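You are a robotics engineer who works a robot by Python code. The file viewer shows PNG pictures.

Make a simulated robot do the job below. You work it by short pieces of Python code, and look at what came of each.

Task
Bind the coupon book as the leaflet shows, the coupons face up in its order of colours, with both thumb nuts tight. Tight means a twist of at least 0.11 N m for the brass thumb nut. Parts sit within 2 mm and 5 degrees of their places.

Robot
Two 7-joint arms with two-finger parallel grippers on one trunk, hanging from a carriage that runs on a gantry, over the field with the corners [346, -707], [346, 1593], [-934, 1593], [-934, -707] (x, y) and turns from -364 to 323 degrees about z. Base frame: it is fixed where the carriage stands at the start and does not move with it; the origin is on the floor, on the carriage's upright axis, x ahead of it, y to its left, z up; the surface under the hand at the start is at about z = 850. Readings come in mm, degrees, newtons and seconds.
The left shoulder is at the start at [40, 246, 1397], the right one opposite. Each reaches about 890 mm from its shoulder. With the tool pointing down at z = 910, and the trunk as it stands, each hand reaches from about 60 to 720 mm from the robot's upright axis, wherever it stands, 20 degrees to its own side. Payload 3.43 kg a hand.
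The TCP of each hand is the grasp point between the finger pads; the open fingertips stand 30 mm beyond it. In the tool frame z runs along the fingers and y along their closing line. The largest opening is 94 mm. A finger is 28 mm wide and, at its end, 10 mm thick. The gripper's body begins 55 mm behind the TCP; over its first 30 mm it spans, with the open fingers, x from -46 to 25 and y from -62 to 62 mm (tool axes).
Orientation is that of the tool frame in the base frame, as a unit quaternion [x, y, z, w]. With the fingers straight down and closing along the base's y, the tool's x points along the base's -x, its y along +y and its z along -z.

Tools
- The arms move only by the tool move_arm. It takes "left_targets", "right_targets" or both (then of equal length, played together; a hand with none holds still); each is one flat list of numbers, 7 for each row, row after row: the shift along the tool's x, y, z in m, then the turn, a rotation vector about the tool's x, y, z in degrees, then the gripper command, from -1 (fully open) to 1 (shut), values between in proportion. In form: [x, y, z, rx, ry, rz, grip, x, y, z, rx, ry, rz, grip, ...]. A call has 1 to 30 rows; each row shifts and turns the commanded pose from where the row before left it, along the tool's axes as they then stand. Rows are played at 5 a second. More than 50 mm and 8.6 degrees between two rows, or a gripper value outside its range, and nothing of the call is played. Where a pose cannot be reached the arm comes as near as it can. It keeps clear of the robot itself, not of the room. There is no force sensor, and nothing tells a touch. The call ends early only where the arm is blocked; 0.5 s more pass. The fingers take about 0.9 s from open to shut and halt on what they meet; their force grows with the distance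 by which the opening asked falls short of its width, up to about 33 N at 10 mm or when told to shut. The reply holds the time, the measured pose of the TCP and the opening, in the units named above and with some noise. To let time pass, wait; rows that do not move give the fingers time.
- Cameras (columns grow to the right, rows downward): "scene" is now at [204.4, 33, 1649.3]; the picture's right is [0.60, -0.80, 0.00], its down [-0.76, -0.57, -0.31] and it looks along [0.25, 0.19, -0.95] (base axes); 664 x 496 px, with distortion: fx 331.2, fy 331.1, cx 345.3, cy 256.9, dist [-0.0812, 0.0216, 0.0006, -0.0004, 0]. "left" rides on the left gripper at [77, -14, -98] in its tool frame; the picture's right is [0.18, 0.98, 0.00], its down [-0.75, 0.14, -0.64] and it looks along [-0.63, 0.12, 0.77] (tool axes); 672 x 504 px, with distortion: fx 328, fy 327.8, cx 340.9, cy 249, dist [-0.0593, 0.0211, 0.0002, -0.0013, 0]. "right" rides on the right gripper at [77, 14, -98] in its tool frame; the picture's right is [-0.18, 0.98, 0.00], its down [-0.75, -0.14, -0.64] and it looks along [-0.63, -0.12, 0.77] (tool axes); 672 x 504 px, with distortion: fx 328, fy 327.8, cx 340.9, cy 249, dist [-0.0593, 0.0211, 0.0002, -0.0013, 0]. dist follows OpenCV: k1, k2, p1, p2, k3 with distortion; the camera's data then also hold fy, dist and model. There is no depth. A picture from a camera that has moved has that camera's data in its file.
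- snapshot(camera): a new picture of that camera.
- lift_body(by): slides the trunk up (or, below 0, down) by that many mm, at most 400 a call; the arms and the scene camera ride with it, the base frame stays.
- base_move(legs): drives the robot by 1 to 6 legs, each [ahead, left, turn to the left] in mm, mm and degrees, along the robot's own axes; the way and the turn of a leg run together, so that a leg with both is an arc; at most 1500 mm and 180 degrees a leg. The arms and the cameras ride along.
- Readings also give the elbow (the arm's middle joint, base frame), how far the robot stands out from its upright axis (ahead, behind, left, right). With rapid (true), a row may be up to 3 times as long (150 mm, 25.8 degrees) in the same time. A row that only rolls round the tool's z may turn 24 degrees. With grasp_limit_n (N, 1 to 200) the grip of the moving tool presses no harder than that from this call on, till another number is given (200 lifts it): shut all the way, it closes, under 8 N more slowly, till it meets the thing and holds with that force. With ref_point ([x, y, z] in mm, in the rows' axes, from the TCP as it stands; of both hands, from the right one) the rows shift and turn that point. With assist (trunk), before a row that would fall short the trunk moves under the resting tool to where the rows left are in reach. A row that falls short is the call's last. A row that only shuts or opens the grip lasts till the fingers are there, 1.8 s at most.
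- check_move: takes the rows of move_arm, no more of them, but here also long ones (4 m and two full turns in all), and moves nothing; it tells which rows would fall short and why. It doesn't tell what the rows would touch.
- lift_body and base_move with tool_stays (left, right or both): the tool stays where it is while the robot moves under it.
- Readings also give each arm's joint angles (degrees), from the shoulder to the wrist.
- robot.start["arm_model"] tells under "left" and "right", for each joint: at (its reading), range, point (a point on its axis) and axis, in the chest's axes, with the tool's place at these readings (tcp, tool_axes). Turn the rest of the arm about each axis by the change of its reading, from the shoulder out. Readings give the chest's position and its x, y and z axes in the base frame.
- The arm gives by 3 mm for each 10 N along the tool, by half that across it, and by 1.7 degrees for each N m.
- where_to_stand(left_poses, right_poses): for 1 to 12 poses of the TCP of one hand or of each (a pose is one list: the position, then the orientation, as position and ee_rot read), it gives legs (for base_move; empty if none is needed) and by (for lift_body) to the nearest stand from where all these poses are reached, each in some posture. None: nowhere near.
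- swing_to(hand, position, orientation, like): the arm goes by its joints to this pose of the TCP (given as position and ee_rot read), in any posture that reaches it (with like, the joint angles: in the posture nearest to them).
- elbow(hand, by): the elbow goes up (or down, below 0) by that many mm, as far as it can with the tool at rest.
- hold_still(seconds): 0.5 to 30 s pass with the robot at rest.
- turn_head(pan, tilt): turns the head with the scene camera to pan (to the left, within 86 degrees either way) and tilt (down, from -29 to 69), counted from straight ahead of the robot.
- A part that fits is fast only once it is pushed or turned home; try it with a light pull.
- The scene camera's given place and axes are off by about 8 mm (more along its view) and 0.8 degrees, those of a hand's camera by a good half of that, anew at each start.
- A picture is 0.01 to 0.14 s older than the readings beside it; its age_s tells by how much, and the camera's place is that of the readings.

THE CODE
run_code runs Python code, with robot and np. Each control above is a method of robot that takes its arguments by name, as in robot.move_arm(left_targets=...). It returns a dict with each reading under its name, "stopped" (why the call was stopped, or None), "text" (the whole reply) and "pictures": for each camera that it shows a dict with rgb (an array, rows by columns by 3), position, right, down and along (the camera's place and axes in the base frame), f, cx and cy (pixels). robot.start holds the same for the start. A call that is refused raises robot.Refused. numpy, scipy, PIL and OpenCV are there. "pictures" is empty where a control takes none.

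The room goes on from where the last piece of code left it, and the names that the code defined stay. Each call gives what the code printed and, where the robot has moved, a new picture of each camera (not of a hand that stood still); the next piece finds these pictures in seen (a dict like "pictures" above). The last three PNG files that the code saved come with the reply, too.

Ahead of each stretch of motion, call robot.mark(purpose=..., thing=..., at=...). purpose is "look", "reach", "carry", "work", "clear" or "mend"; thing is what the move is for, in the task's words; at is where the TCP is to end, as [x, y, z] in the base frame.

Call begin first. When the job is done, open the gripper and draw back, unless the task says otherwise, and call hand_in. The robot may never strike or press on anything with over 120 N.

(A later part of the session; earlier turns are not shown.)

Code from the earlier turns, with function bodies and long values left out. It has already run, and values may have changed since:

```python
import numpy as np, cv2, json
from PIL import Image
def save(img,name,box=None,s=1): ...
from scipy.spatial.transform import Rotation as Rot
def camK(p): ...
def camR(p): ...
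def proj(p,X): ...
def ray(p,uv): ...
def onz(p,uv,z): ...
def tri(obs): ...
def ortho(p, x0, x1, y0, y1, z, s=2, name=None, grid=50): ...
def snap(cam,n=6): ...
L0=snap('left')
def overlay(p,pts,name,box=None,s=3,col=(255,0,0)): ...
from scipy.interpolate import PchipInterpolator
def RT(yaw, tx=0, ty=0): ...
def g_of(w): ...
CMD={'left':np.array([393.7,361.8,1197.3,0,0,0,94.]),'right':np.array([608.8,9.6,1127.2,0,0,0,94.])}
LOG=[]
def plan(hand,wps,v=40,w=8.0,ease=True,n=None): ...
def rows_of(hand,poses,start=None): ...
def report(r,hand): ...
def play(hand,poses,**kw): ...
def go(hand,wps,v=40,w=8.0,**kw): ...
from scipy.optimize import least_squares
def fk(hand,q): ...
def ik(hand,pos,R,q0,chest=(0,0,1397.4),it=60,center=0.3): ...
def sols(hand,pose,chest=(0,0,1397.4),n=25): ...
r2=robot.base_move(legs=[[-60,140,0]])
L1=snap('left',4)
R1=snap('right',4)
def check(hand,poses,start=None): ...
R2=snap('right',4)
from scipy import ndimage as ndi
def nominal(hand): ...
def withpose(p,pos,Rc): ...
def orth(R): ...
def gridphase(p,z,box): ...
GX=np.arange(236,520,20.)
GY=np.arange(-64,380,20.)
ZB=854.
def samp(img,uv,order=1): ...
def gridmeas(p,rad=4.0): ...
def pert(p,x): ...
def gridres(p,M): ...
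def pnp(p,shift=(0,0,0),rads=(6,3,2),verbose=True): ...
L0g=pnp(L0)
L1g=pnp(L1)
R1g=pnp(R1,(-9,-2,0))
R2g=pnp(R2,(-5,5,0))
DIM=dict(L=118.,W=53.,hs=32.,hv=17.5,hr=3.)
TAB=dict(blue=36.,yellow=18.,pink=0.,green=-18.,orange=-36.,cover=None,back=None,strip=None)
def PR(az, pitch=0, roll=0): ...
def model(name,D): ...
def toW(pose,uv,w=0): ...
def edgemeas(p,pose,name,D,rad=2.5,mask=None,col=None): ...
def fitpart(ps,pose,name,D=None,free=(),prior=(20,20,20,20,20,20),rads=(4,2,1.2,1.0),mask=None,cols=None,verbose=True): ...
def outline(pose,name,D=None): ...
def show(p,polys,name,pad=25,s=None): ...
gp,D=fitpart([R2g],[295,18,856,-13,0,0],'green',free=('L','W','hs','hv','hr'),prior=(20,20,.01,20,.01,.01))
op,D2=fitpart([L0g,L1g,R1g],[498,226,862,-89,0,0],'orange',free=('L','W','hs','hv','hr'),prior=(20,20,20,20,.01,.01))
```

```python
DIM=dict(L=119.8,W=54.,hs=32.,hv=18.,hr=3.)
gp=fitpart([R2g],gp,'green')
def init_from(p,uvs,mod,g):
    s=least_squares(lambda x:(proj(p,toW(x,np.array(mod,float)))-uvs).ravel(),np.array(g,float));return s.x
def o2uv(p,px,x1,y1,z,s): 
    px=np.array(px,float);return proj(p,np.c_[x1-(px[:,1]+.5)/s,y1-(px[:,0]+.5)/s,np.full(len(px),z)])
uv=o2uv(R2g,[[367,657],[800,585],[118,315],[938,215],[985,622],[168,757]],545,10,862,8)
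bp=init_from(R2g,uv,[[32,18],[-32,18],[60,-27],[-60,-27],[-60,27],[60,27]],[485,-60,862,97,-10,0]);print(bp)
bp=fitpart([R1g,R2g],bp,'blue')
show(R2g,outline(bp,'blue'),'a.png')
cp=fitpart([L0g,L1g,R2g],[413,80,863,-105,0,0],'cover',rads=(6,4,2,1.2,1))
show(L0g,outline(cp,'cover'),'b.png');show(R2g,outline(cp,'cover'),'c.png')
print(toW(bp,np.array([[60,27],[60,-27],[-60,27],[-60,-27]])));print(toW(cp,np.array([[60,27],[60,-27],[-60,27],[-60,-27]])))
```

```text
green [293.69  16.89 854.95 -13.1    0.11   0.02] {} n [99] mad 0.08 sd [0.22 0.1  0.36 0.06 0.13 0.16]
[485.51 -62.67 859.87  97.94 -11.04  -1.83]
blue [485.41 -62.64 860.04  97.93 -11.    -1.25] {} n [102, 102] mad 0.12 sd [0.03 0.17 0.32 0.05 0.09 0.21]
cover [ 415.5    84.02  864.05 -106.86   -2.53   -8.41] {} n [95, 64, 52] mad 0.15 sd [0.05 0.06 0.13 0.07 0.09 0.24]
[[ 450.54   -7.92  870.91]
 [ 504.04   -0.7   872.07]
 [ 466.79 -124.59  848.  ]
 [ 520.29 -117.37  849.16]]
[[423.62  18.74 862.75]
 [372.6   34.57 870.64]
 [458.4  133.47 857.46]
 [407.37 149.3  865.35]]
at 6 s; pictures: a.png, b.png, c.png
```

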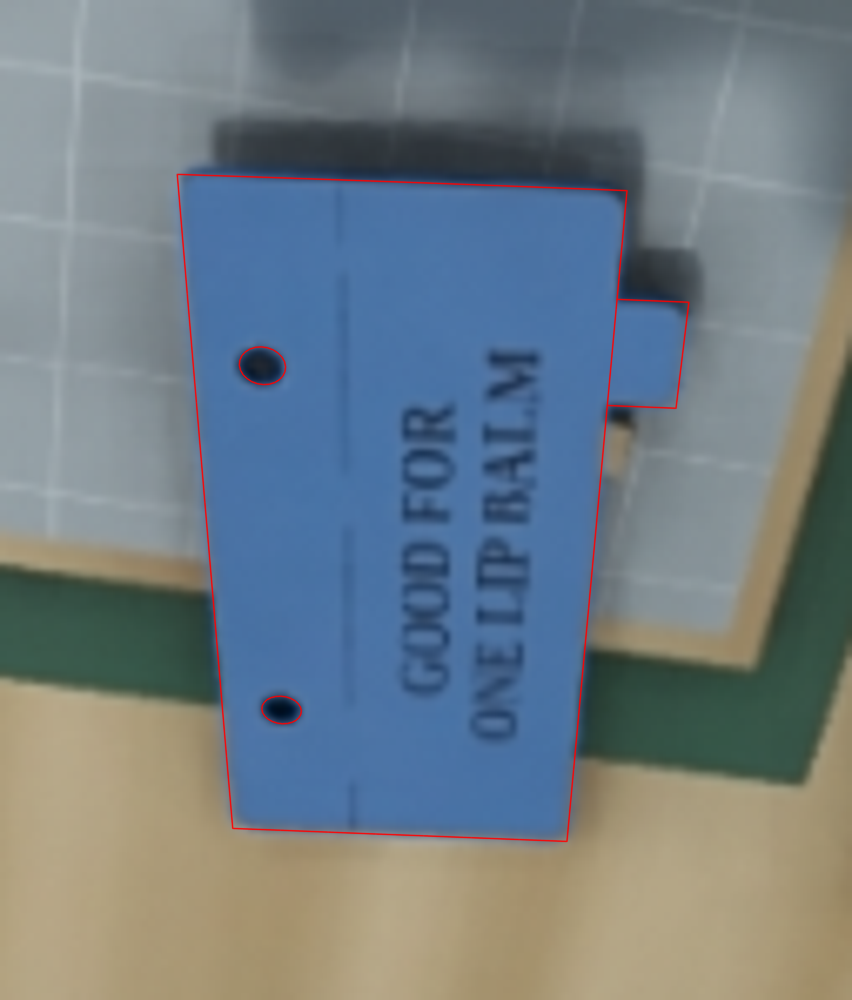

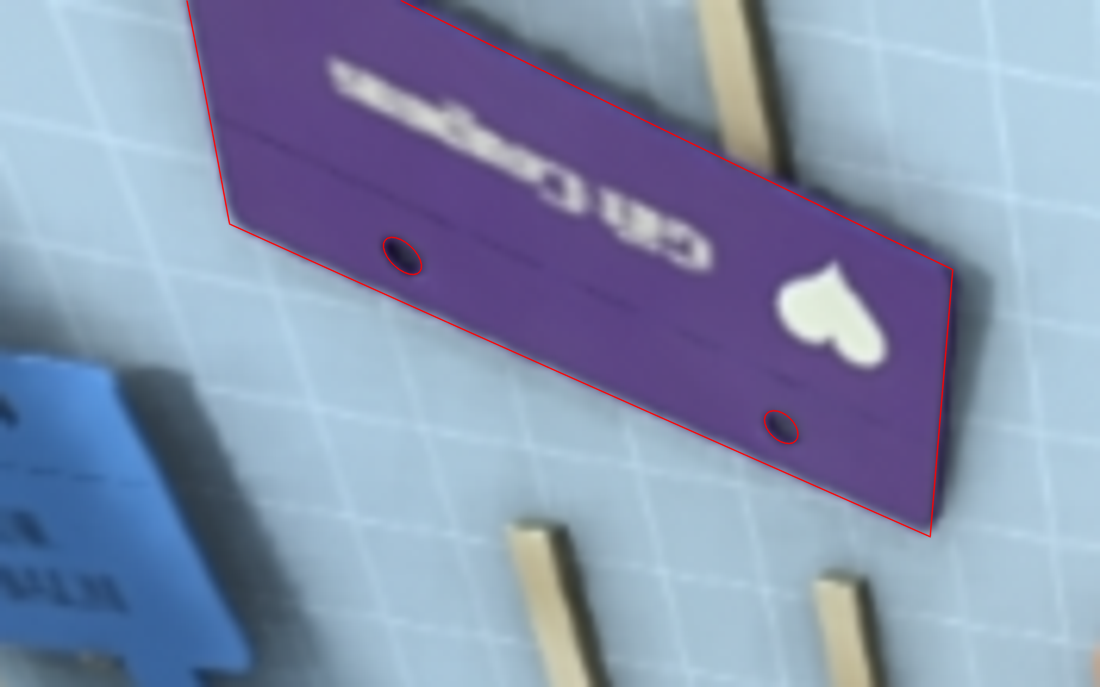

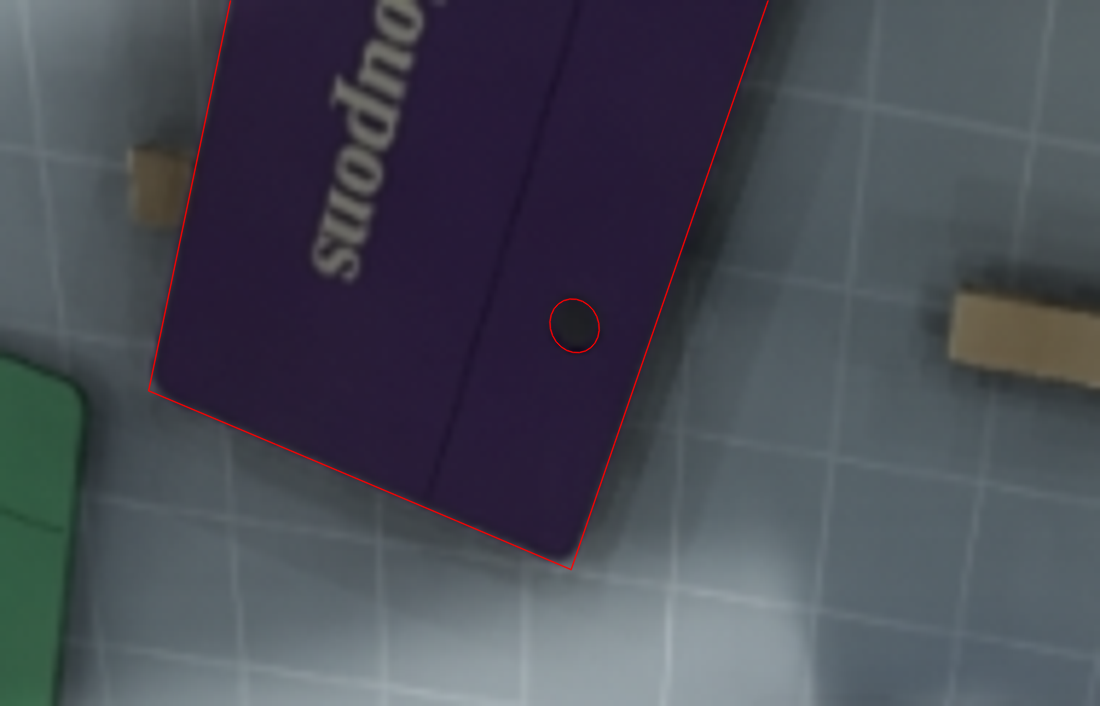

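```python
def crop(p,box,s,gain=1.0,name=None):
    im=np.clip(p['rgb'].astype(float)*gain,0,255).astype(np.uint8)
    o=np.array(Image.fromarray(im).crop(box).resize(((box[2]-box[0])*s,(box[3]-box[1])*s),Image.BICUBIC))
    for x in range((box[0]//10+1)*10,box[2],10):
        c=int((x-box[0]+.5)*s);cv2.line(o,(c,0),(c,8),(255,0,0),1);cv2.putText(o,str(x),(c-13,22),0,.4,(255,0,0),1)
    for y in range((box[1]//10+1)*10,box[3],10):
        c=int((y-box[1]+.5)*s);cv2.line(o,(0,c),(8,c),(255,0,0),1);cv2.putText(o,str(y),(10,c+4),0,.4,(255,0,0),1)
    if name: Image.fromarray(o).save(name)
    return o
Image.fromarray(np.hstack([crop(R1,(190,190,270,300),8,1.8),crop(R1,(425,152,505,262),8,1.8)])).save('a.png')
Image.fromarray(np.hstack([crop(R2,(195,188,275,298),8,1.8),crop(R2,(415,152,495,262),8,1.8)])).save('b.png')
Image.fromarray(np.hstack([crop(L1,(175,138,255,248),8,1.2),crop(L1,(415,180,495,290),8,1.2)])).save('c.png')
```

```text
at 6 s; pictures: a.png, b.png, c.png
```

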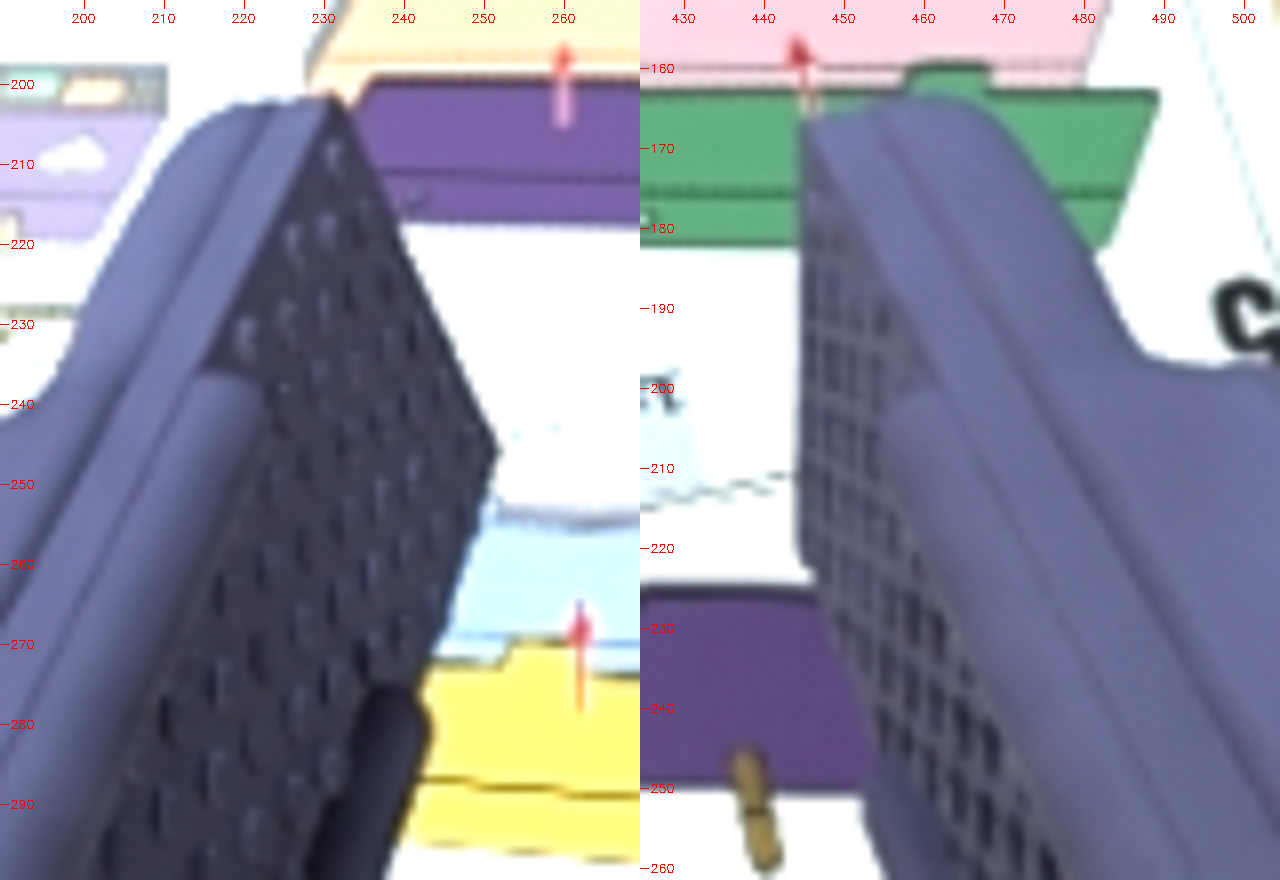

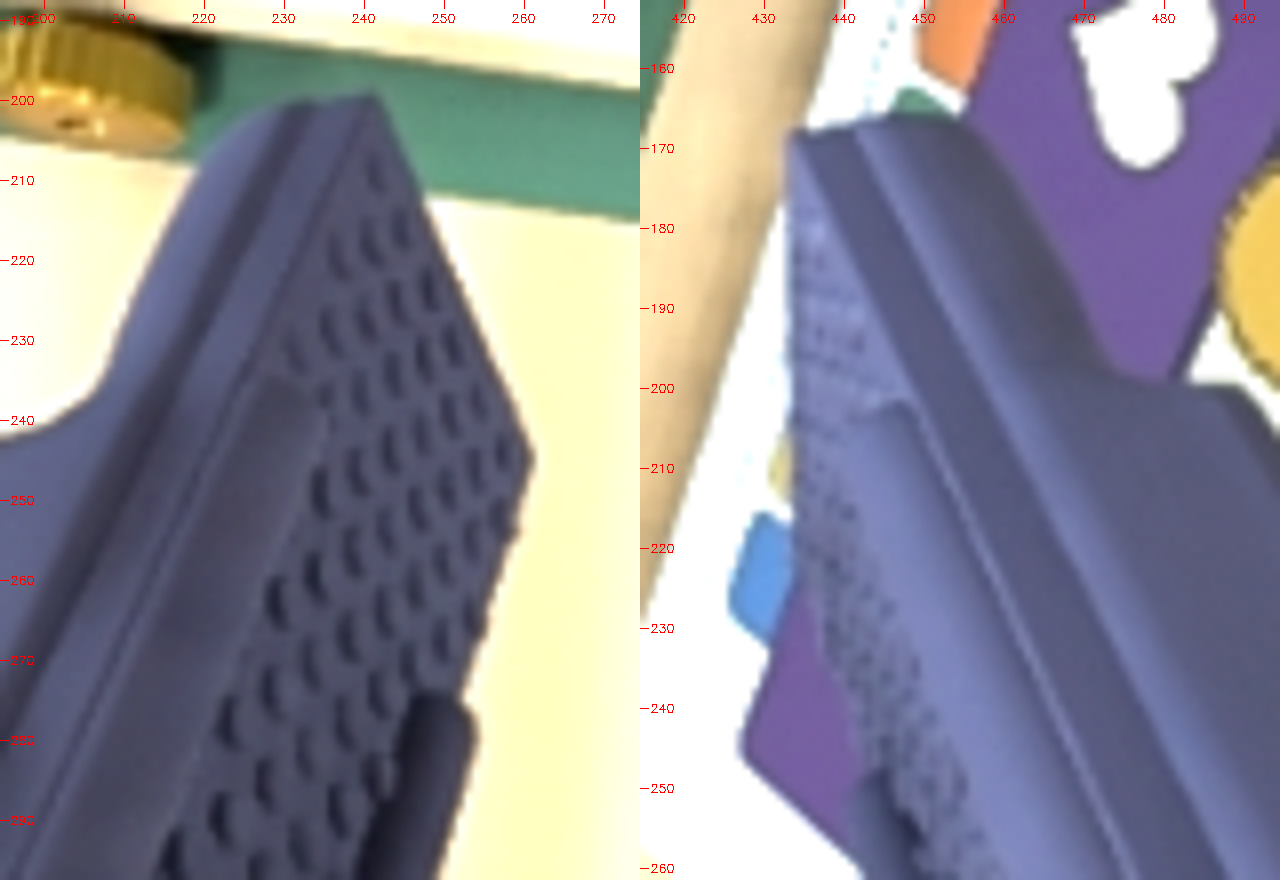

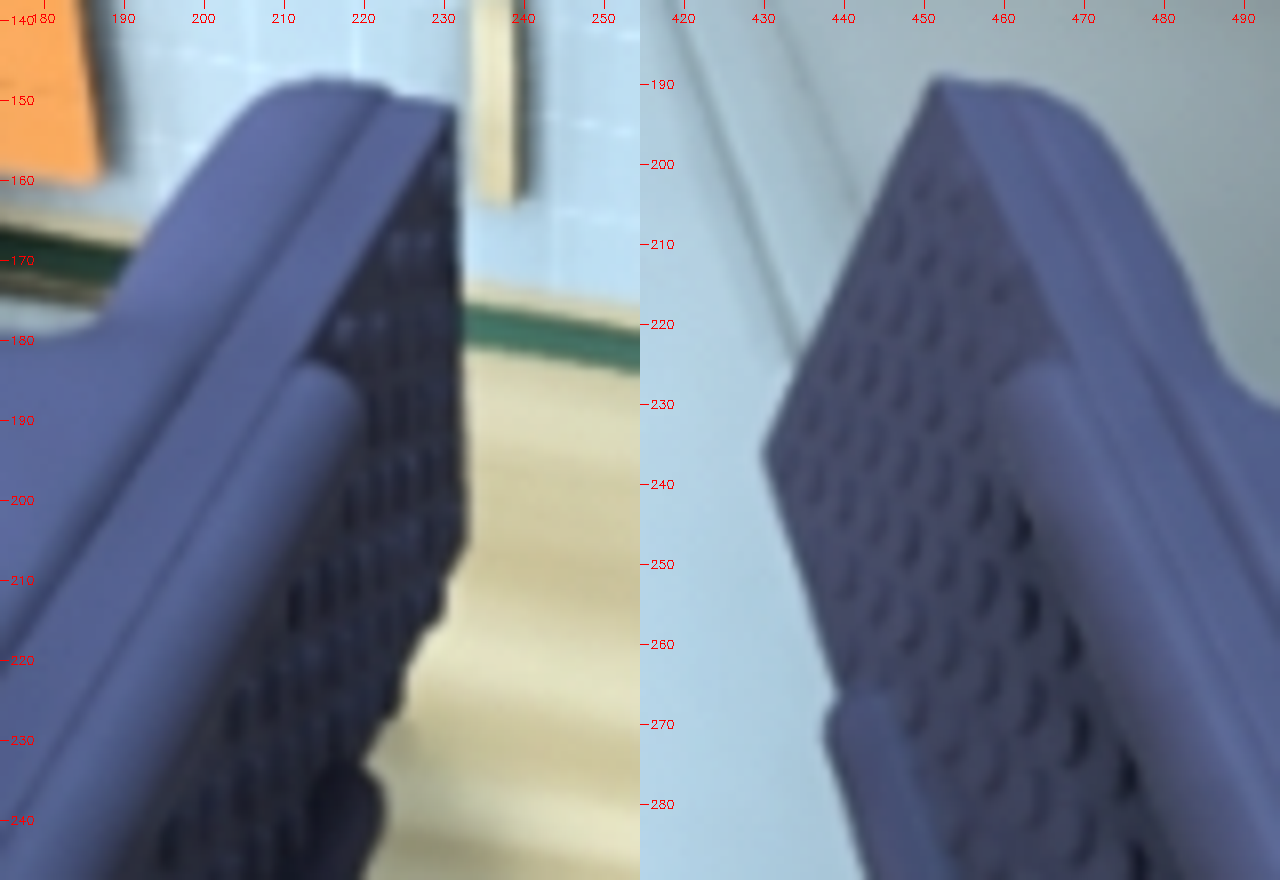

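```python
FC={'right':[(94.1,[1,-1],(231.8,201.2)),(94.1,[-1,-1],(252.2,246.2)),(94.1,[1,1],(444.6,165.9)),(94.1,[-1,1],(444.3,221.3)),
             (83.9,[1,-1],(241.6,199.1)),(83.9,[-1,-1],(261.6,245.1)),(83.9,[1,1],(432.9,167.8))],
    'left':[(94.1,[1,-1],(231.4,150.7)),(94.1,[-1,-1],(233.1,205.7)),(94.1,[1,1],(451.4,189.1)),(94.1,[-1,1],(429.6,236.4))]}
def rd(r,hand): return (np.array(r[hand+'_position']),Rot.from_quat(r[hand+'_ee_rot']).as_matrix())
VIEWS=[('left',L0,L0g,rd(robot.start,'left')),('left',L1,L1g,rd(r2,'left')),('right',R1,R1g,rd(r2,'right')),('right',R2,R2g,rd(LOG[-1][2],'right'))]
def mount(hand,x):
    t,R=nominal(hand);return t+x[:3],R@Rot.from_rotvec(x[3:6],degrees=True).as_matrix().T
def tool_from_cam(p,m):
    t,R=m;Rt=orth(camR(p)).T@R;return p['position']-Rt@t,Rt
def cam_from_tool(p,pos,Rt,m):
    t,R=m;return withpose(p,pos+Rt@t,R@Rt.T)
def rv(R): return np.degrees(cv2.Rodrigues(R)[0].ravel())
def sqrtinfo(g):
    M=g['M'];r0=gridres(g,M);J=np.stack([(gridres(pert(g,np.eye(6)[i]*.01),M)-r0)/.01 for i in range(6)],1)/.22
    return np.linalg.cholesky(J.T@J+np.diag([1/64.]*3+[1]*3)).T
CAL=np.r_[np.zeros(12),np.zeros(4),13,30,.5]
EXTRA=[]
def calib(verbose=True):
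    global CAL,MT,OFF
    for v in VIEWS:
        if 'SI' not in v[2]: v[2]['SI']=sqrtinfo(v[2])
    def parts(x):
        return {'right':mount('right',x[:6]),'left':mount('left',x[6:12])}
    def f(x,show=False):
        mt=parts(x);r=[x[:3]/3,x[3:6]/.5,x[6:9]/3,x[9:12]/.5,[x[15]/.3,(x[16]-13.3)/.6,(x[17]-29.8)/.3,(x[18]-.4)/.4]]
        Rb=Rot.from_euler('z',x[15],degrees=True).as_matrix();c=np.array([350,150,854.])
        for k,(hand,p,g,(tp,tR)) in enumerate(VIEWS):
            d=x[19+6*k:25+6*k];r.append(g['SI']@d)
            pos,Rt=tool_from_cam(pert(g,d),mt[hand]);pos=Rb@(pos-c)+c+x[12:15];Rt=Rb@Rt
            a,Ra=tool_from_cam(p,nominal(hand))
            e=[a-pos,rv(Ra@Rt.T),tp-pos,rv(tR@Rt.T)]
            r+=[e[0]/.7,e[1]/.08,e[2]/.6,e[3]/.08]
            if show: print(hand,pos.round(),*e)
        for hand in FC:
            cam=cam_from_tool(L0,np.zeros(3),np.eye(3),mt[hand])
            X=[[s[0]*x[16],s[1]*(w/2+x[18]),x[17]] for w,s,uv in FC[hand]]
            e=proj(cam,X)-[uv for w,s,uv in FC[hand]];r.append(e.ravel()/.45)
            if show: print(hand,'fingers',e.ravel())
        for fn in EXTRA: r.append(fn(x,mt))
        return np.concatenate([np.ravel(a) for a in r])
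    s=least_squares(f,np.r_[CAL,np.zeros(6*len(VIEWS))]);CAL=s.x[:19];MT=parts(CAL);OFF=CAL[12:15]
    sd=np.sqrt(np.diag(np.linalg.inv(s.jac.T@s.jac)))[:19]
    if verbose:
        f(s.x,True);print('R',CAL[:6],sd[:6]);print('L',CAL[6:12],sd[6:12]);print('board',CAL[12:16],sd[12:16],'finger',CAL[16:],sd[16:])
calib()
```

```text
left [ 394.  361. 1196.] [ 0.71  0.21 -0.93] [-0.08  0.02  0.01] [ 0.21 -0.81  0.16] [ 0.02 -0.03 -0.06]
left [ 332.  501. 1251.] [0.83 0.22 0.08] [-0.    0.01  0.03] [-0.54 -0.03 -0.7 ] [ 0.04 -0.    0.02]
right [ 549.  150. 1181.] [-0.19  1.03 -0.32] [-0.04  0.02 -0.01] [ 0.2  -0.29 -0.07] [ 0.04 -0.03  0.15]
right [ 485.   15. 1033.] [-0.72  0.41  0.66] [ 0.04  0.08 -0.1 ] [-0.33 -0.25  1.  ] [-0.02 -0.02  0.03]
right fingers [-0.77 -0.2   0.09  0.71  0.47  0.42  0.03 -1.82 -0.07  0.12  0.22  0.43 -0.06  0.42]
left fingers [ 0.46 -0.2   0.08  0.38 -0.36 -0.3  -0.42  0.11]
R [ 4.67  2.72  0.75  0.52  0.05 -0.  ] [0.48 0.2  0.65 0.05 0.08 0.07]
L [ 0.19  0.65  0.56  0.1  -0.65 -0.1 ] [0.42 0.22 0.68 0.05 0.07 0.07]
board [4.66 0.02 2.19 0.05] [0.37 0.29 0.7  0.06] finger [13.79 29.79  0.62] [0.1  0.3  0.22]
at 6 s; pictures: none, as the robot has not moved
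```

```python
def plan(hand,wps,v=40,w=8.0,ease=True,n=None,start=None):
    W=np.array([CMD[hand] if start is None else start]+[np.array(a,float) for a in wps])
    d=np.maximum.reduce([np.linalg.norm(np.diff(W[:,:3],axis=0),axis=1)/v,np.linalg.norm(np.diff(W[:,3:6],axis=0),axis=1)/w,np.full(len(W)-1,1e-3)])
    s=np.r_[0,np.cumsum(d)]
    f=PchipInterpolator(s,W,axis=0)
    ss=np.linspace(0,s[-1],2001);Q=f(ss)
    dd=np.maximum(np.maximum(np.linalg.norm(np.diff(Q[:,:3],axis=0),axis=1)/v,np.linalg.norm(np.diff(Q[:,3:6],axis=0),axis=1)/w),1e-9)
    L=np.r_[0,np.cumsum(dd)]
    m=n or int(np.ceil(L[-1]+(1.0 if ease else 0)));m=max(m,1)
    st=np.ones(m)
    if ease and m>=3: st[0]=.55;st[-1]=.45
    u=np.cumsum(st)/st.sum()*L[-1];si=np.interp(u,L,ss)
    out=f(si)
    out[:,6]=W[np.clip(np.searchsorted(s,si-1e-9),1,len(W)-1),6]
    out[-1]=W[-1]
    return out
def params(R,near=0):
    zt=R[:,2];yaw=np.degrees(np.arctan2(-R[1,0],-R[0,0]))
    s=least_squares(lambda x:rv(RT(*x).T@R),[yaw,0,0]).x
    s[0]+=360*np.round((near-s[0])/360);return s
def grasp_pose(pose,side,du=0,dv=0,depth=3.,near=0,back=0,w=68):
    Rp=PR(*pose[3:6]);R=Rp@np.diag([side,-side,-1.])
    return np.r_[pose[:3]+Rp@[du,dv,29.8-depth+back],params(R,near),w]
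def guess(p,hand):
    a,Ra=tool_from_cam(p,nominal(hand));return cam_from_tool(p,a-OFF,Ra,MT[hand])
def sync(hand,g):
    pos,R=tool_from_cam(g,MT[hand]);new=np.r_[pos,params(R,CMD[hand][3]),CMD[hand][6]]
    print('vision pose',new,'minus cmd',(new-CMD[hand])[:6]);CMD[hand]=new
def look(hand,n=4,add=True,do_sync=True,rads=(4,2,1.5)):
    p=snap(hand,n);g=pnp(guess(p,hand),rads=rads);g['raw']=p
    if add: VIEWS.append((hand,p,g,rd(LOG[-1][2],hand)))
    if do_sync: sync(hand,g)
    return g
def report(r,hand):
    p=np.array(r[hand+'_position'])-OFF;R=Rot.from_quat(r[hand+'_ee_rot']).as_matrix()
    e=Rot.from_matrix(RT(*CMD[hand][3:6]).T@R).as_rotvec(degrees=True)
    print(hand,'t',r['time'],'stopped',r['stopped'],'pos',p,'err',np.round(p-CMD[hand][:3],1),'rerr',np.round(e,2),'grip',r[hand+'_grip_width'],'J',r[hand+'_joint angles'],'elbow',r[hand+'_elbow'],'chest z',r['chest position'][2])
def mark(purpose,thing,q): robot.mark(purpose=purpose,thing=thing,at=[round(float(a),1) for a in np.array(q[:3])+OFF])
sync('right',R2g)
q=grasp_pose(bp,1,near=-82,back=28);print(q)
q0=grasp_pose(bp,1,near=-82,back=60)
pl=plan('right',[q0,q],v=35);check('right',list(pl)+[grasp_pose(bp,1,near=-82)])
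```

```text
vision pose [ 480.19   15.05 1030.6   -70.29    0.02    0.15   84.  ] minus cmd [-6.81  0.05  0.6  -0.29  0.02  0.15]
[485.67 -73.17 913.82 -82.19  -1.24  11.01  68.  ]
every row is in reach
at 6 s; pictures: scene
```

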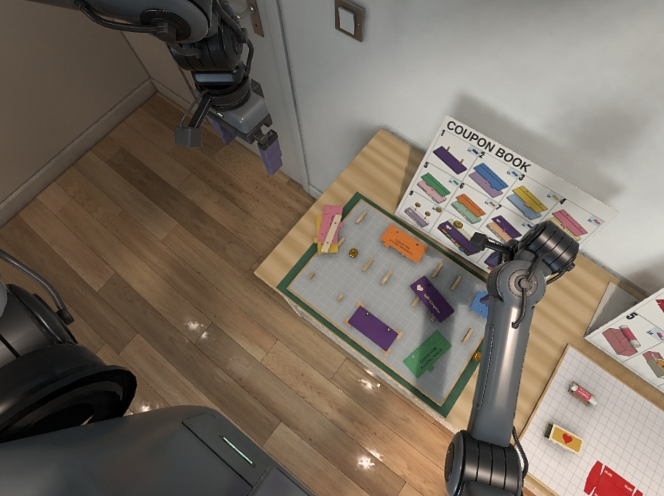

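```python
mark('reach','blue coupon',grasp_pose(bp,1,near=-82))
r=go('right',[q],v=35)
R3=look('right')
bp=fitpart([R1g,R2g,R3],bp,'blue',rads=(2,1.2,1))
fitpart([R3],bp,'blue',rads=(2,1.2,1))
show(R3,outline(bp,'blue'),'a.png')
calib()
```

```text
right t 7.3 stopped None pos [488.64 -71.52 912.21] err [ 3.   1.7 -1.6] rerr [ 0.03 -0.35 -0.09] grip 68.3 J [23.9, -9.1, 8.8, 64.0, 26.8, -87.4, 51.2] elbow [148.0, -58.5, 1156.8] chest z 1452.1
n 47 47 rms 0.047 dpos [-0.63 -1.41 -0.54] drot [-0.03 -0.02  0.03] sd [0.11 0.19 0.1  0.06 0.04 0.01]
vision pose [488.38 -72.93 911.27 -82.05  -1.36  10.6   68.  ] minus cmd [ 2.71  0.24 -2.55  0.15 -0.12 -0.4 ]
blue [485.38 -62.58 860.31  98.04 -11.12  -1.4 ] {} n [102, 102, 102] mad 0.13 sd [0.02 0.03 0.08 0.03 0.05 0.15]
blue [485.4  -62.57 860.78  98.04 -11.45  -1.84] {} n [102] mad 0.11 sd [0.03 0.03 0.13 0.04 0.1  0.24]
left [ 394.  362. 1196.] [ 0.74  0.07 -1.02] [-0.08  0.02  0.01] [ 0.25 -0.96  0.08] [ 0.02 -0.03 -0.06]
left [ 332.  501. 1251.] [ 0.85  0.08 -0.  ] [-0.01  0.01  0.03] [-0.51 -0.17 -0.78] [ 0.04 -0.    0.02]
right [ 549.  151. 1181.] [-0.13  0.91 -0.48] [-0.04  0.01  0.02] [ 0.26 -0.41 -0.24] [ 0.04 -0.04  0.18]
right [ 485.   16. 1033.] [-0.83 -0.06  0.43] [ 0.03  0.06 -0.07] [-0.44 -0.72  0.76] [-0.03 -0.04  0.06]
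right [493. -72. 914.] [0.17 0.9  0.31] [ 0.02 -0.03 -0.04] [-0.14  0.86  0.73] [ 0.02  0.09 -0.06]
right fingers [-0.85 -0.24  0.    0.7   0.51  0.4   0.05 -1.82 -0.1   0.07  0.18  0.42 -0.05  0.4 ]
left fingers [ 0.47 -0.18  0.09  0.36 -0.45 -0.31 -0.49  0.07]
R [ 4.34  2.56  1.13  0.49  0.06 -0.03] [0.43 0.16 0.62 0.04 0.07 0.06]
L [-0.03  0.71  0.84  0.1  -0.65 -0.1 ] [0.39 0.21 0.65 0.05 0.07 0.07]
board [4.84 0.24 1.99 0.04] [0.3  0.27 0.66 0.06] finger [13.74 29.71  0.46] [0.09 0.3  0.2 ]
at 7 s; pictures: scene, right, a.png
```

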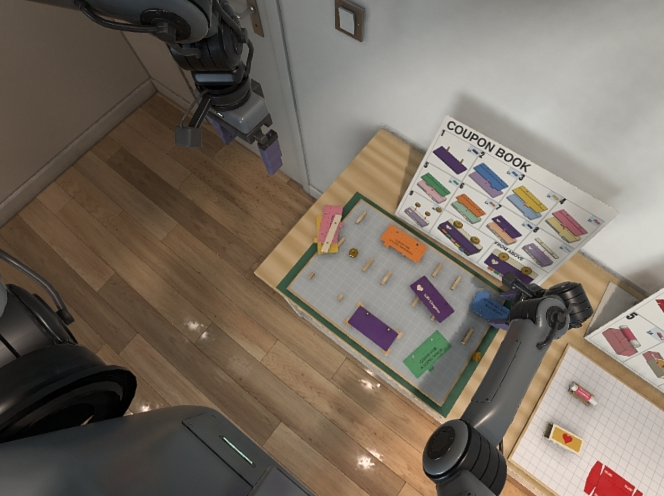

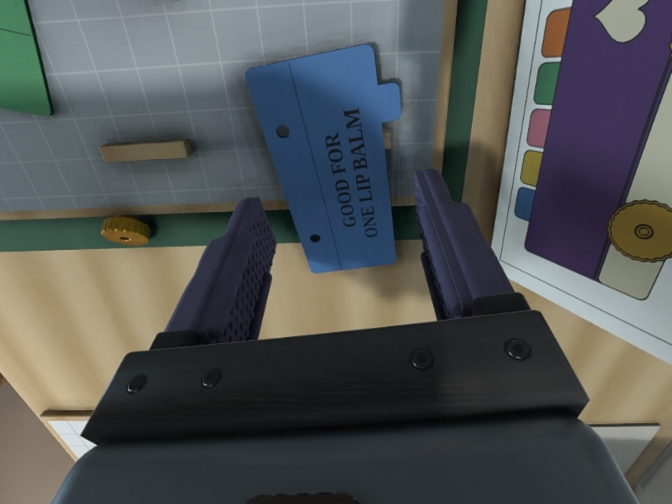

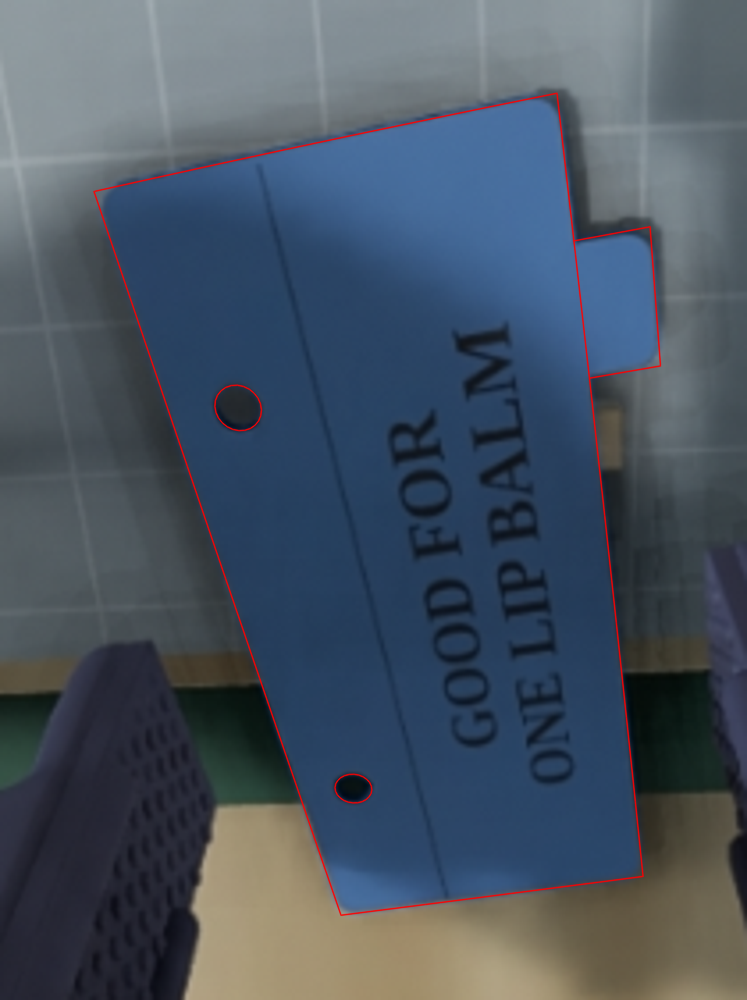

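```python
sync('right',R3)
q=grasp_pose(bp,1,near=-82,depth=3.0)
r=go('right',[q],v=10)
R4=look('right')
def inhand(g,hand,pose):
    pos,R=tool_from_cam(g,MT[hand]);Rp=R.T@PR(*pose[3:6]);t=R.T@(pose[:3]-pos)
    s=1 if Rp[0,0]>0 else -1
    print('in hand: centre',t,'rot',rv(Rp@np.diag([s,-s,-1.])));return t,Rp
b2=fitpart([R4],bp,'blue',rads=(2,1.2,1));inhand(R4,'right',bp)
```

```text
vision pose [488.41 -72.68 911.72 -82.07  -1.33  10.59  68.  ] minus cmd [ 0.03  0.25  0.45 -0.02  0.03 -0.01]
right t 8.4 stopped None pos [485.46 -68.44 888.41] err [ 0.  -0.6  1.8] rerr [ 0.21  0.28 -0.15] grip 68.3 J [24.6, -10.3, 12.1, 59.7, 25.2, -83.3, 50.7] elbow [145.9, -52.3, 1156.9] chest z 1452.2
n 38 38 rms 0.06 dpos [-0.4  -0.94 -0.61] drot [-0.    0.03 -0.08] sd [0.1  0.16 0.1  0.06 0.04 0.02]
vision pose [485.3  -67.95 888.27 -82.08  -1.32  11.45  68.  ] minus cmd [-0.15 -0.16  1.67  0.02  0.07  0.34]
blue [485.39 -62.5  860.81  98.02 -11.41  -1.85] {} n [101] mad 0.1 sd [0.02 0.02 0.09 0.03 0.07 0.18]
in hand: centre [-0.35  0.17 28.47] rot [-0.07 -0.34  0.01]
at 8 s; pictures: scene, right
```

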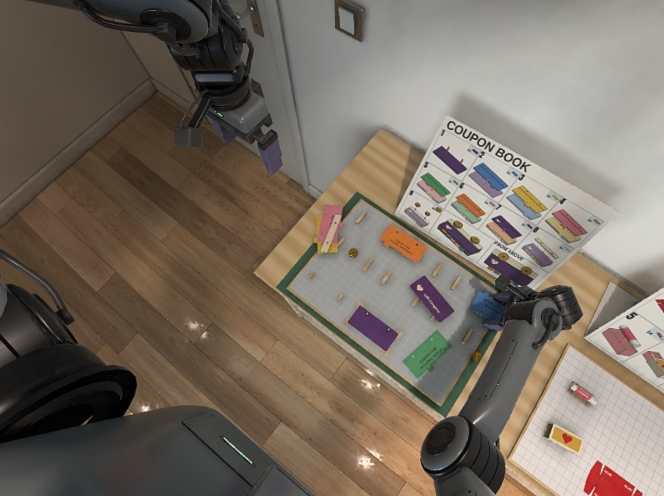

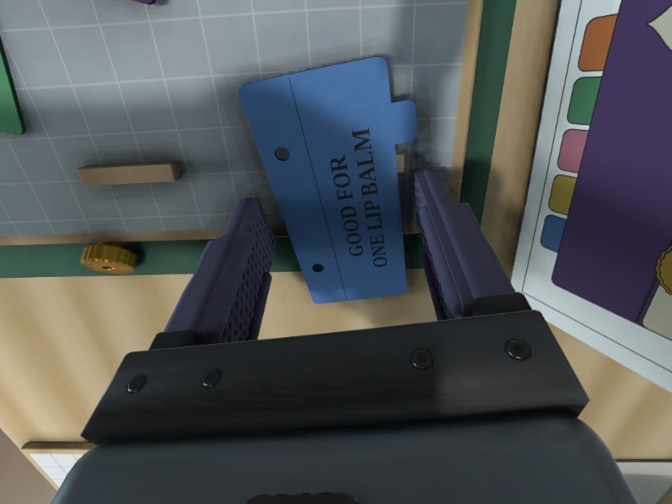

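```python
r=go('right',[q],v=10)
R5=look('right',2)
inhand(R5,'right',bp)
```

```text
right t 8.9 stopped None pos [485.66 -68.14 888.21] err [ 0.2 -0.3  1.6] rerr [ 0.37  0.12 -0.05] grip 68.6 J [24.7, -10.1, 11.5, 59.4, 25.5, -83.3, 50.9] elbow [150.5, -56.4, 1162.9] chest z 1452.3
n 38 38 rms 0.062 dpos [0.3  1.1  0.18] drot [ 0.07 -0.1   0.01] sd [0.1  0.16 0.1  0.06 0.04 0.02]
vision pose [485.49 -67.73 888.07 -82.07  -1.04  11.18  68.  ] minus cmd [0.04 0.06 1.48 0.03 0.34 0.06]
in hand: centre [-0.37  0.08 28.24] rot [-0.34 -0.06 -0.01]
at 9 s; pictures: scene
```

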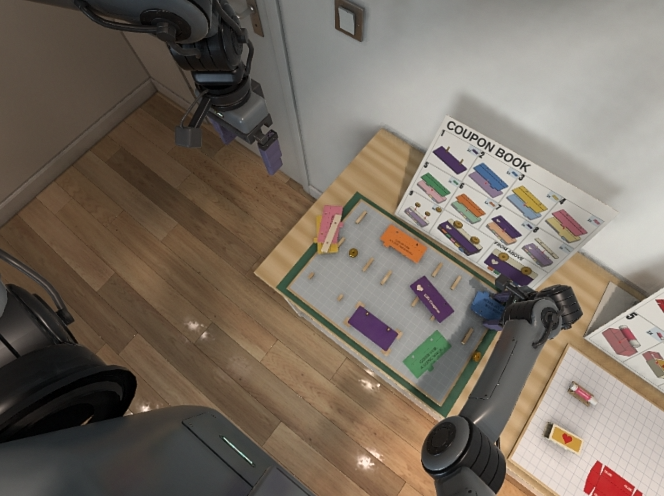

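```python
Image.fromarray(np.hstack([crop(R3,(215,186,295,296),8,2.2),crop(R3,(398,155,478,265),8,2.2)])).save('a.png')
Image.fromarray(np.hstack([crop(R5,(215,186,295,296),8,2.2),crop(R5,(398,155,478,265),8,2.2)])).save('b.png')
ortho(R3,340,545,-110,-40,854,6,'c.png',10)
```

```text
at 9 s; pictures: a.png, b.png, c.png
```

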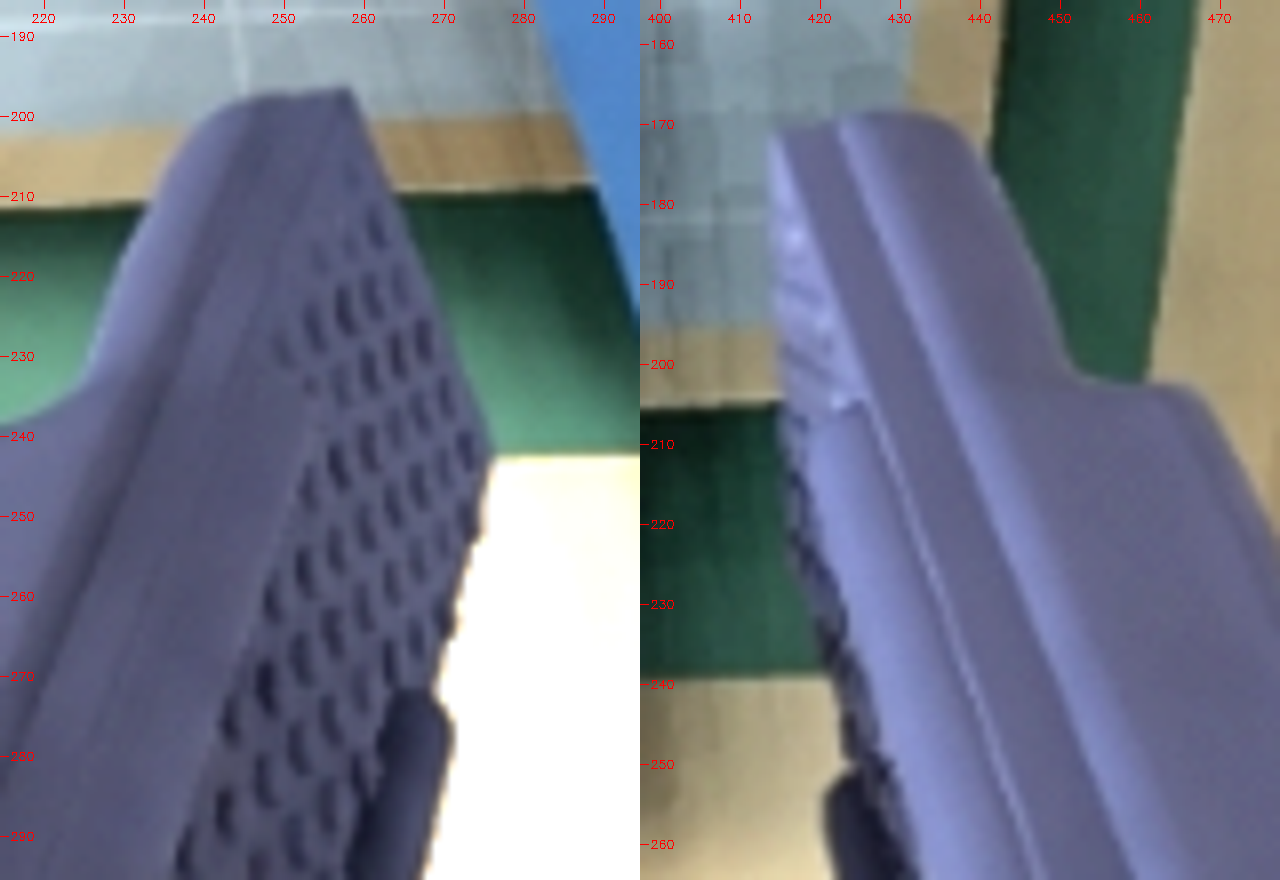

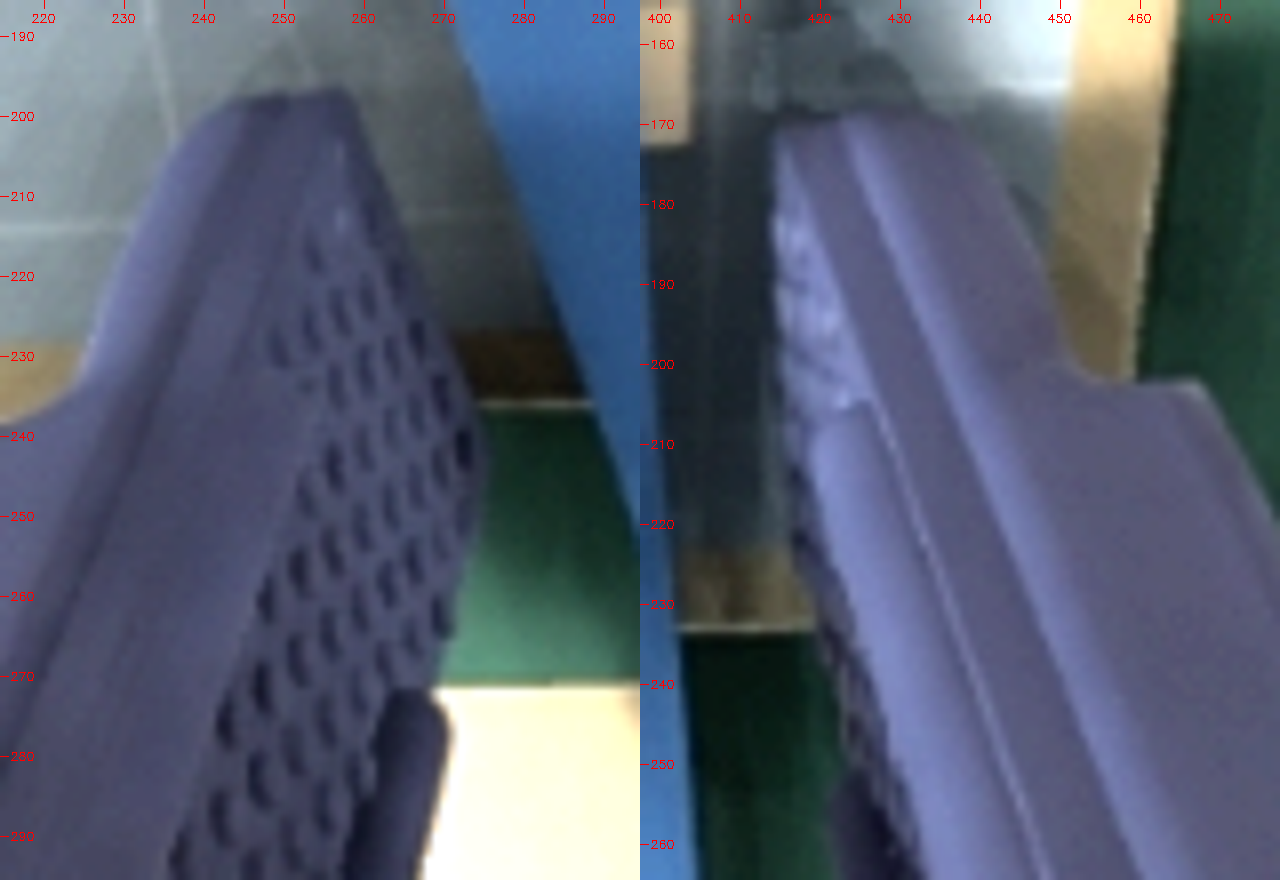

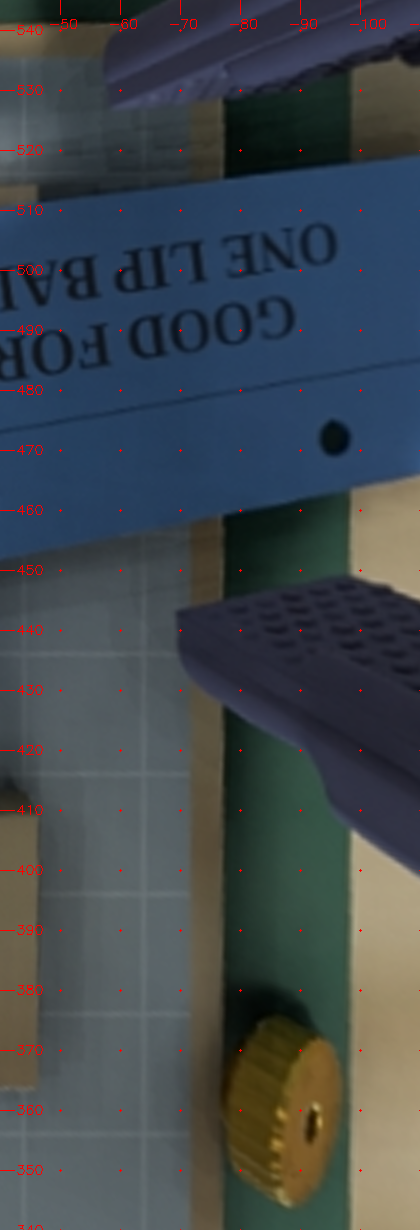

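```python
FC['right']+=[(68.3,[1,-1],(258.3,196.3)),(68.3,[-1,-1],(276.6,242.4)),(68.3,[1,1],(413.8,170.8))]
FC['right']=[a for a in FC['right'] if a[2]!=(444.3,221.3)]
def contact1(x,mt):
    pos,R=tool_from_cam(R5,mt['right']);c=[]
    for y in(-34.3,-42):
        a=pos+R@[0,y,30];t=(-77-a[1])/R[1,0];c.append((a+t*R[:,0])[2])
    return [(min(c)-854)/.2]
EXTRA.append(contact1)
calib()
sync('right',R5);inhand(R5,'right',bp)
def shifted(hand,d,w=None):
    q=CMD[hand].copy();q[:3]+=RT(*q[3:6])@np.array(d,float)
    if w is not None:q[6]=w
    return q
a=shifted('right',[0,0,-2.9]);b=a.copy();b[6]=0
r=play('right',[a,a,b],grasp_limit_n=10)
R6=look('right',3,add=False,do_sync=False)
print(tool_from_cam(R6,MT['right'])[0])
b2=fitpart([R6],bp,'blue',rads=(2,1.2,1));inhand(R6,'right',b2);
```

```text
left [ 394.  362. 1196.] [ 0.56 -0.05 -1.29] [-0.08  0.02  0.01] [ 0.06 -1.08 -0.19] [ 0.02 -0.03 -0.06]
left [ 332.  501. 1251.] [ 0.72 -0.06 -0.19] [-0.    0.01  0.03] [-0.65 -0.31 -0.97] [0.04 0.   0.02]
right [ 549.  150. 1181.] [-0.33  1.06 -0.5 ] [-0.02  0.03 -0.  ] [ 0.06 -0.26 -0.25] [ 0.06 -0.02  0.16]
right [ 485.   15. 1033.] [-0.74  0.38  0.41] [ 0.05  0.03 -0.09] [-0.35 -0.28  0.74] [-0.02 -0.07  0.04]
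right [493. -73. 914.] [0.36 1.1  0.32] [ 0.02 -0.05 -0.07] [0.05 1.05 0.75] [ 0.02  0.08 -0.09]
right [490. -68. 890.] [0.55 0.97 0.62] [ 0.03 -0.05  0.  ] [ 0.17 -0.45  0.16] [-0.05  0.07  0.08]
right [490. -68. 890.] [-0.49 -1.15 -0.  ] [-0.08  0.06 -0.07] [ 0.19 -0.32  0.23] [ 0.05 -0.02 -0.  ]
right fingers [-0.51 -0.41  0.06 -0.07  0.31  0.15  0.14 -0.08  0.15 -0.35 -0.13  0.14 -0.35 -0.02 -0.14  0.22  0.52  0.03]
left fingers [ 0.43  0.07  0.06 -0.06 -0.57 -0.1  -0.36 -0.3 ]
R [ 4.94  2.62 -0.58  0.45  0.03 -0.  ] [0.24 0.13 0.2  0.03 0.05 0.06]
L [ 0.59  0.65 -0.46  0.11 -0.69 -0.09] [0.28 0.2  0.33 0.05 0.07 0.06]
board [4.71 0.28 3.72 0.04] [0.24 0.23 0.27 0.05] finger [13.68 29.31  0.81] [0.08 0.26 0.11]
vision pose [485.47 -67.95 886.26 -82.04  -1.01  11.2   68.  ] minus cmd [-0.03 -0.22 -1.81  0.03  0.03  0.03]
in hand: centre [ 0.18  0.19 26.5 ] rot [-0.38 -0.09  0.02]
right t 11.0 stopped None pos [485.09 -68.68 886.88] err [-0.4 -0.2 -2.2] rerr [-0.32 -0.15 -0.06] grip 53.4 J [24.3, -10.2, 11.4, 60.0, 25.6, -83.3, 50.8] elbow [149.1, -53.8, 1159.0] chest z 1452.2
n 40 40 rms 0.044 dpos [-1.17 -0.55 -0.91] drot [ 0.02  0.08 -0.03] sd [0.09 0.15 0.08 0.05 0.04 0.01]
[484.73 -68.37 886.58]
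blue [484.42 -62.77 860.79  97.86 -11.46  -1.79] {} n [92] mad 0.11 sd [0.03 0.03 0.1  0.03 0.07 0.19]
in hand: centre [ 0.55 -0.09 26.39] rot [-0.59  0.43  0.21]
at 11 s; pictures: scene, right
```

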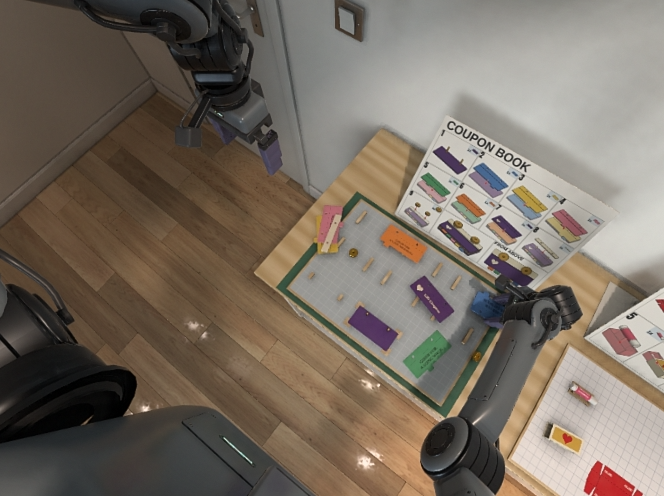

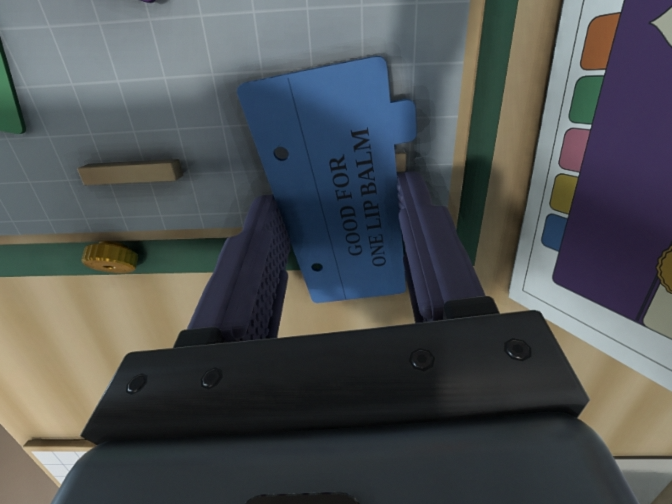

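```python
sync('right',R6);CMD['right'][6]=0
S0g=None
# rough place of the jig from the scene picture, tied to the board by the green coupon and the rails
jig=np.array([262,164,858,-90,0,0.])
def preview(hand,g,q,polys):
    c=cam_from_tool(g,np.array(q[:3],float),RT(*q[3:6]),MT[hand]);im=g['rgb'].copy()
    for pl in polys: cv2.polylines(im,[np.round(proj(c,pl)).astype(np.int32)],False,(255,255,0),1)
    return im
def posts(pose,h=22): return [np.vstack([toW(pose,[[s*32,18]]),toW(pose,[[s*32,18]],h)]) for s in(-1,1)]
polys=outline(jig,'back')+posts(jig)
ims=[preview('right',R6,q,polys) for q in([350,130,945,90,0,0],[345,140,945,60,0,0],[360,150,935,90,0,0],[225,164,930,90,0,0])]
Image.fromarray(np.vstack([np.hstack(ims[:2]),np.hstack(ims[2:])])).save('a.png')
```

```text
vision pose [484.73 -68.37 886.58 -82.06  -1.22  11.02   0.  ] minus cmd [-0.77  0.15 -2.53 -0.01 -0.21 -0.18]
at 11 s; pictures: a.png
```

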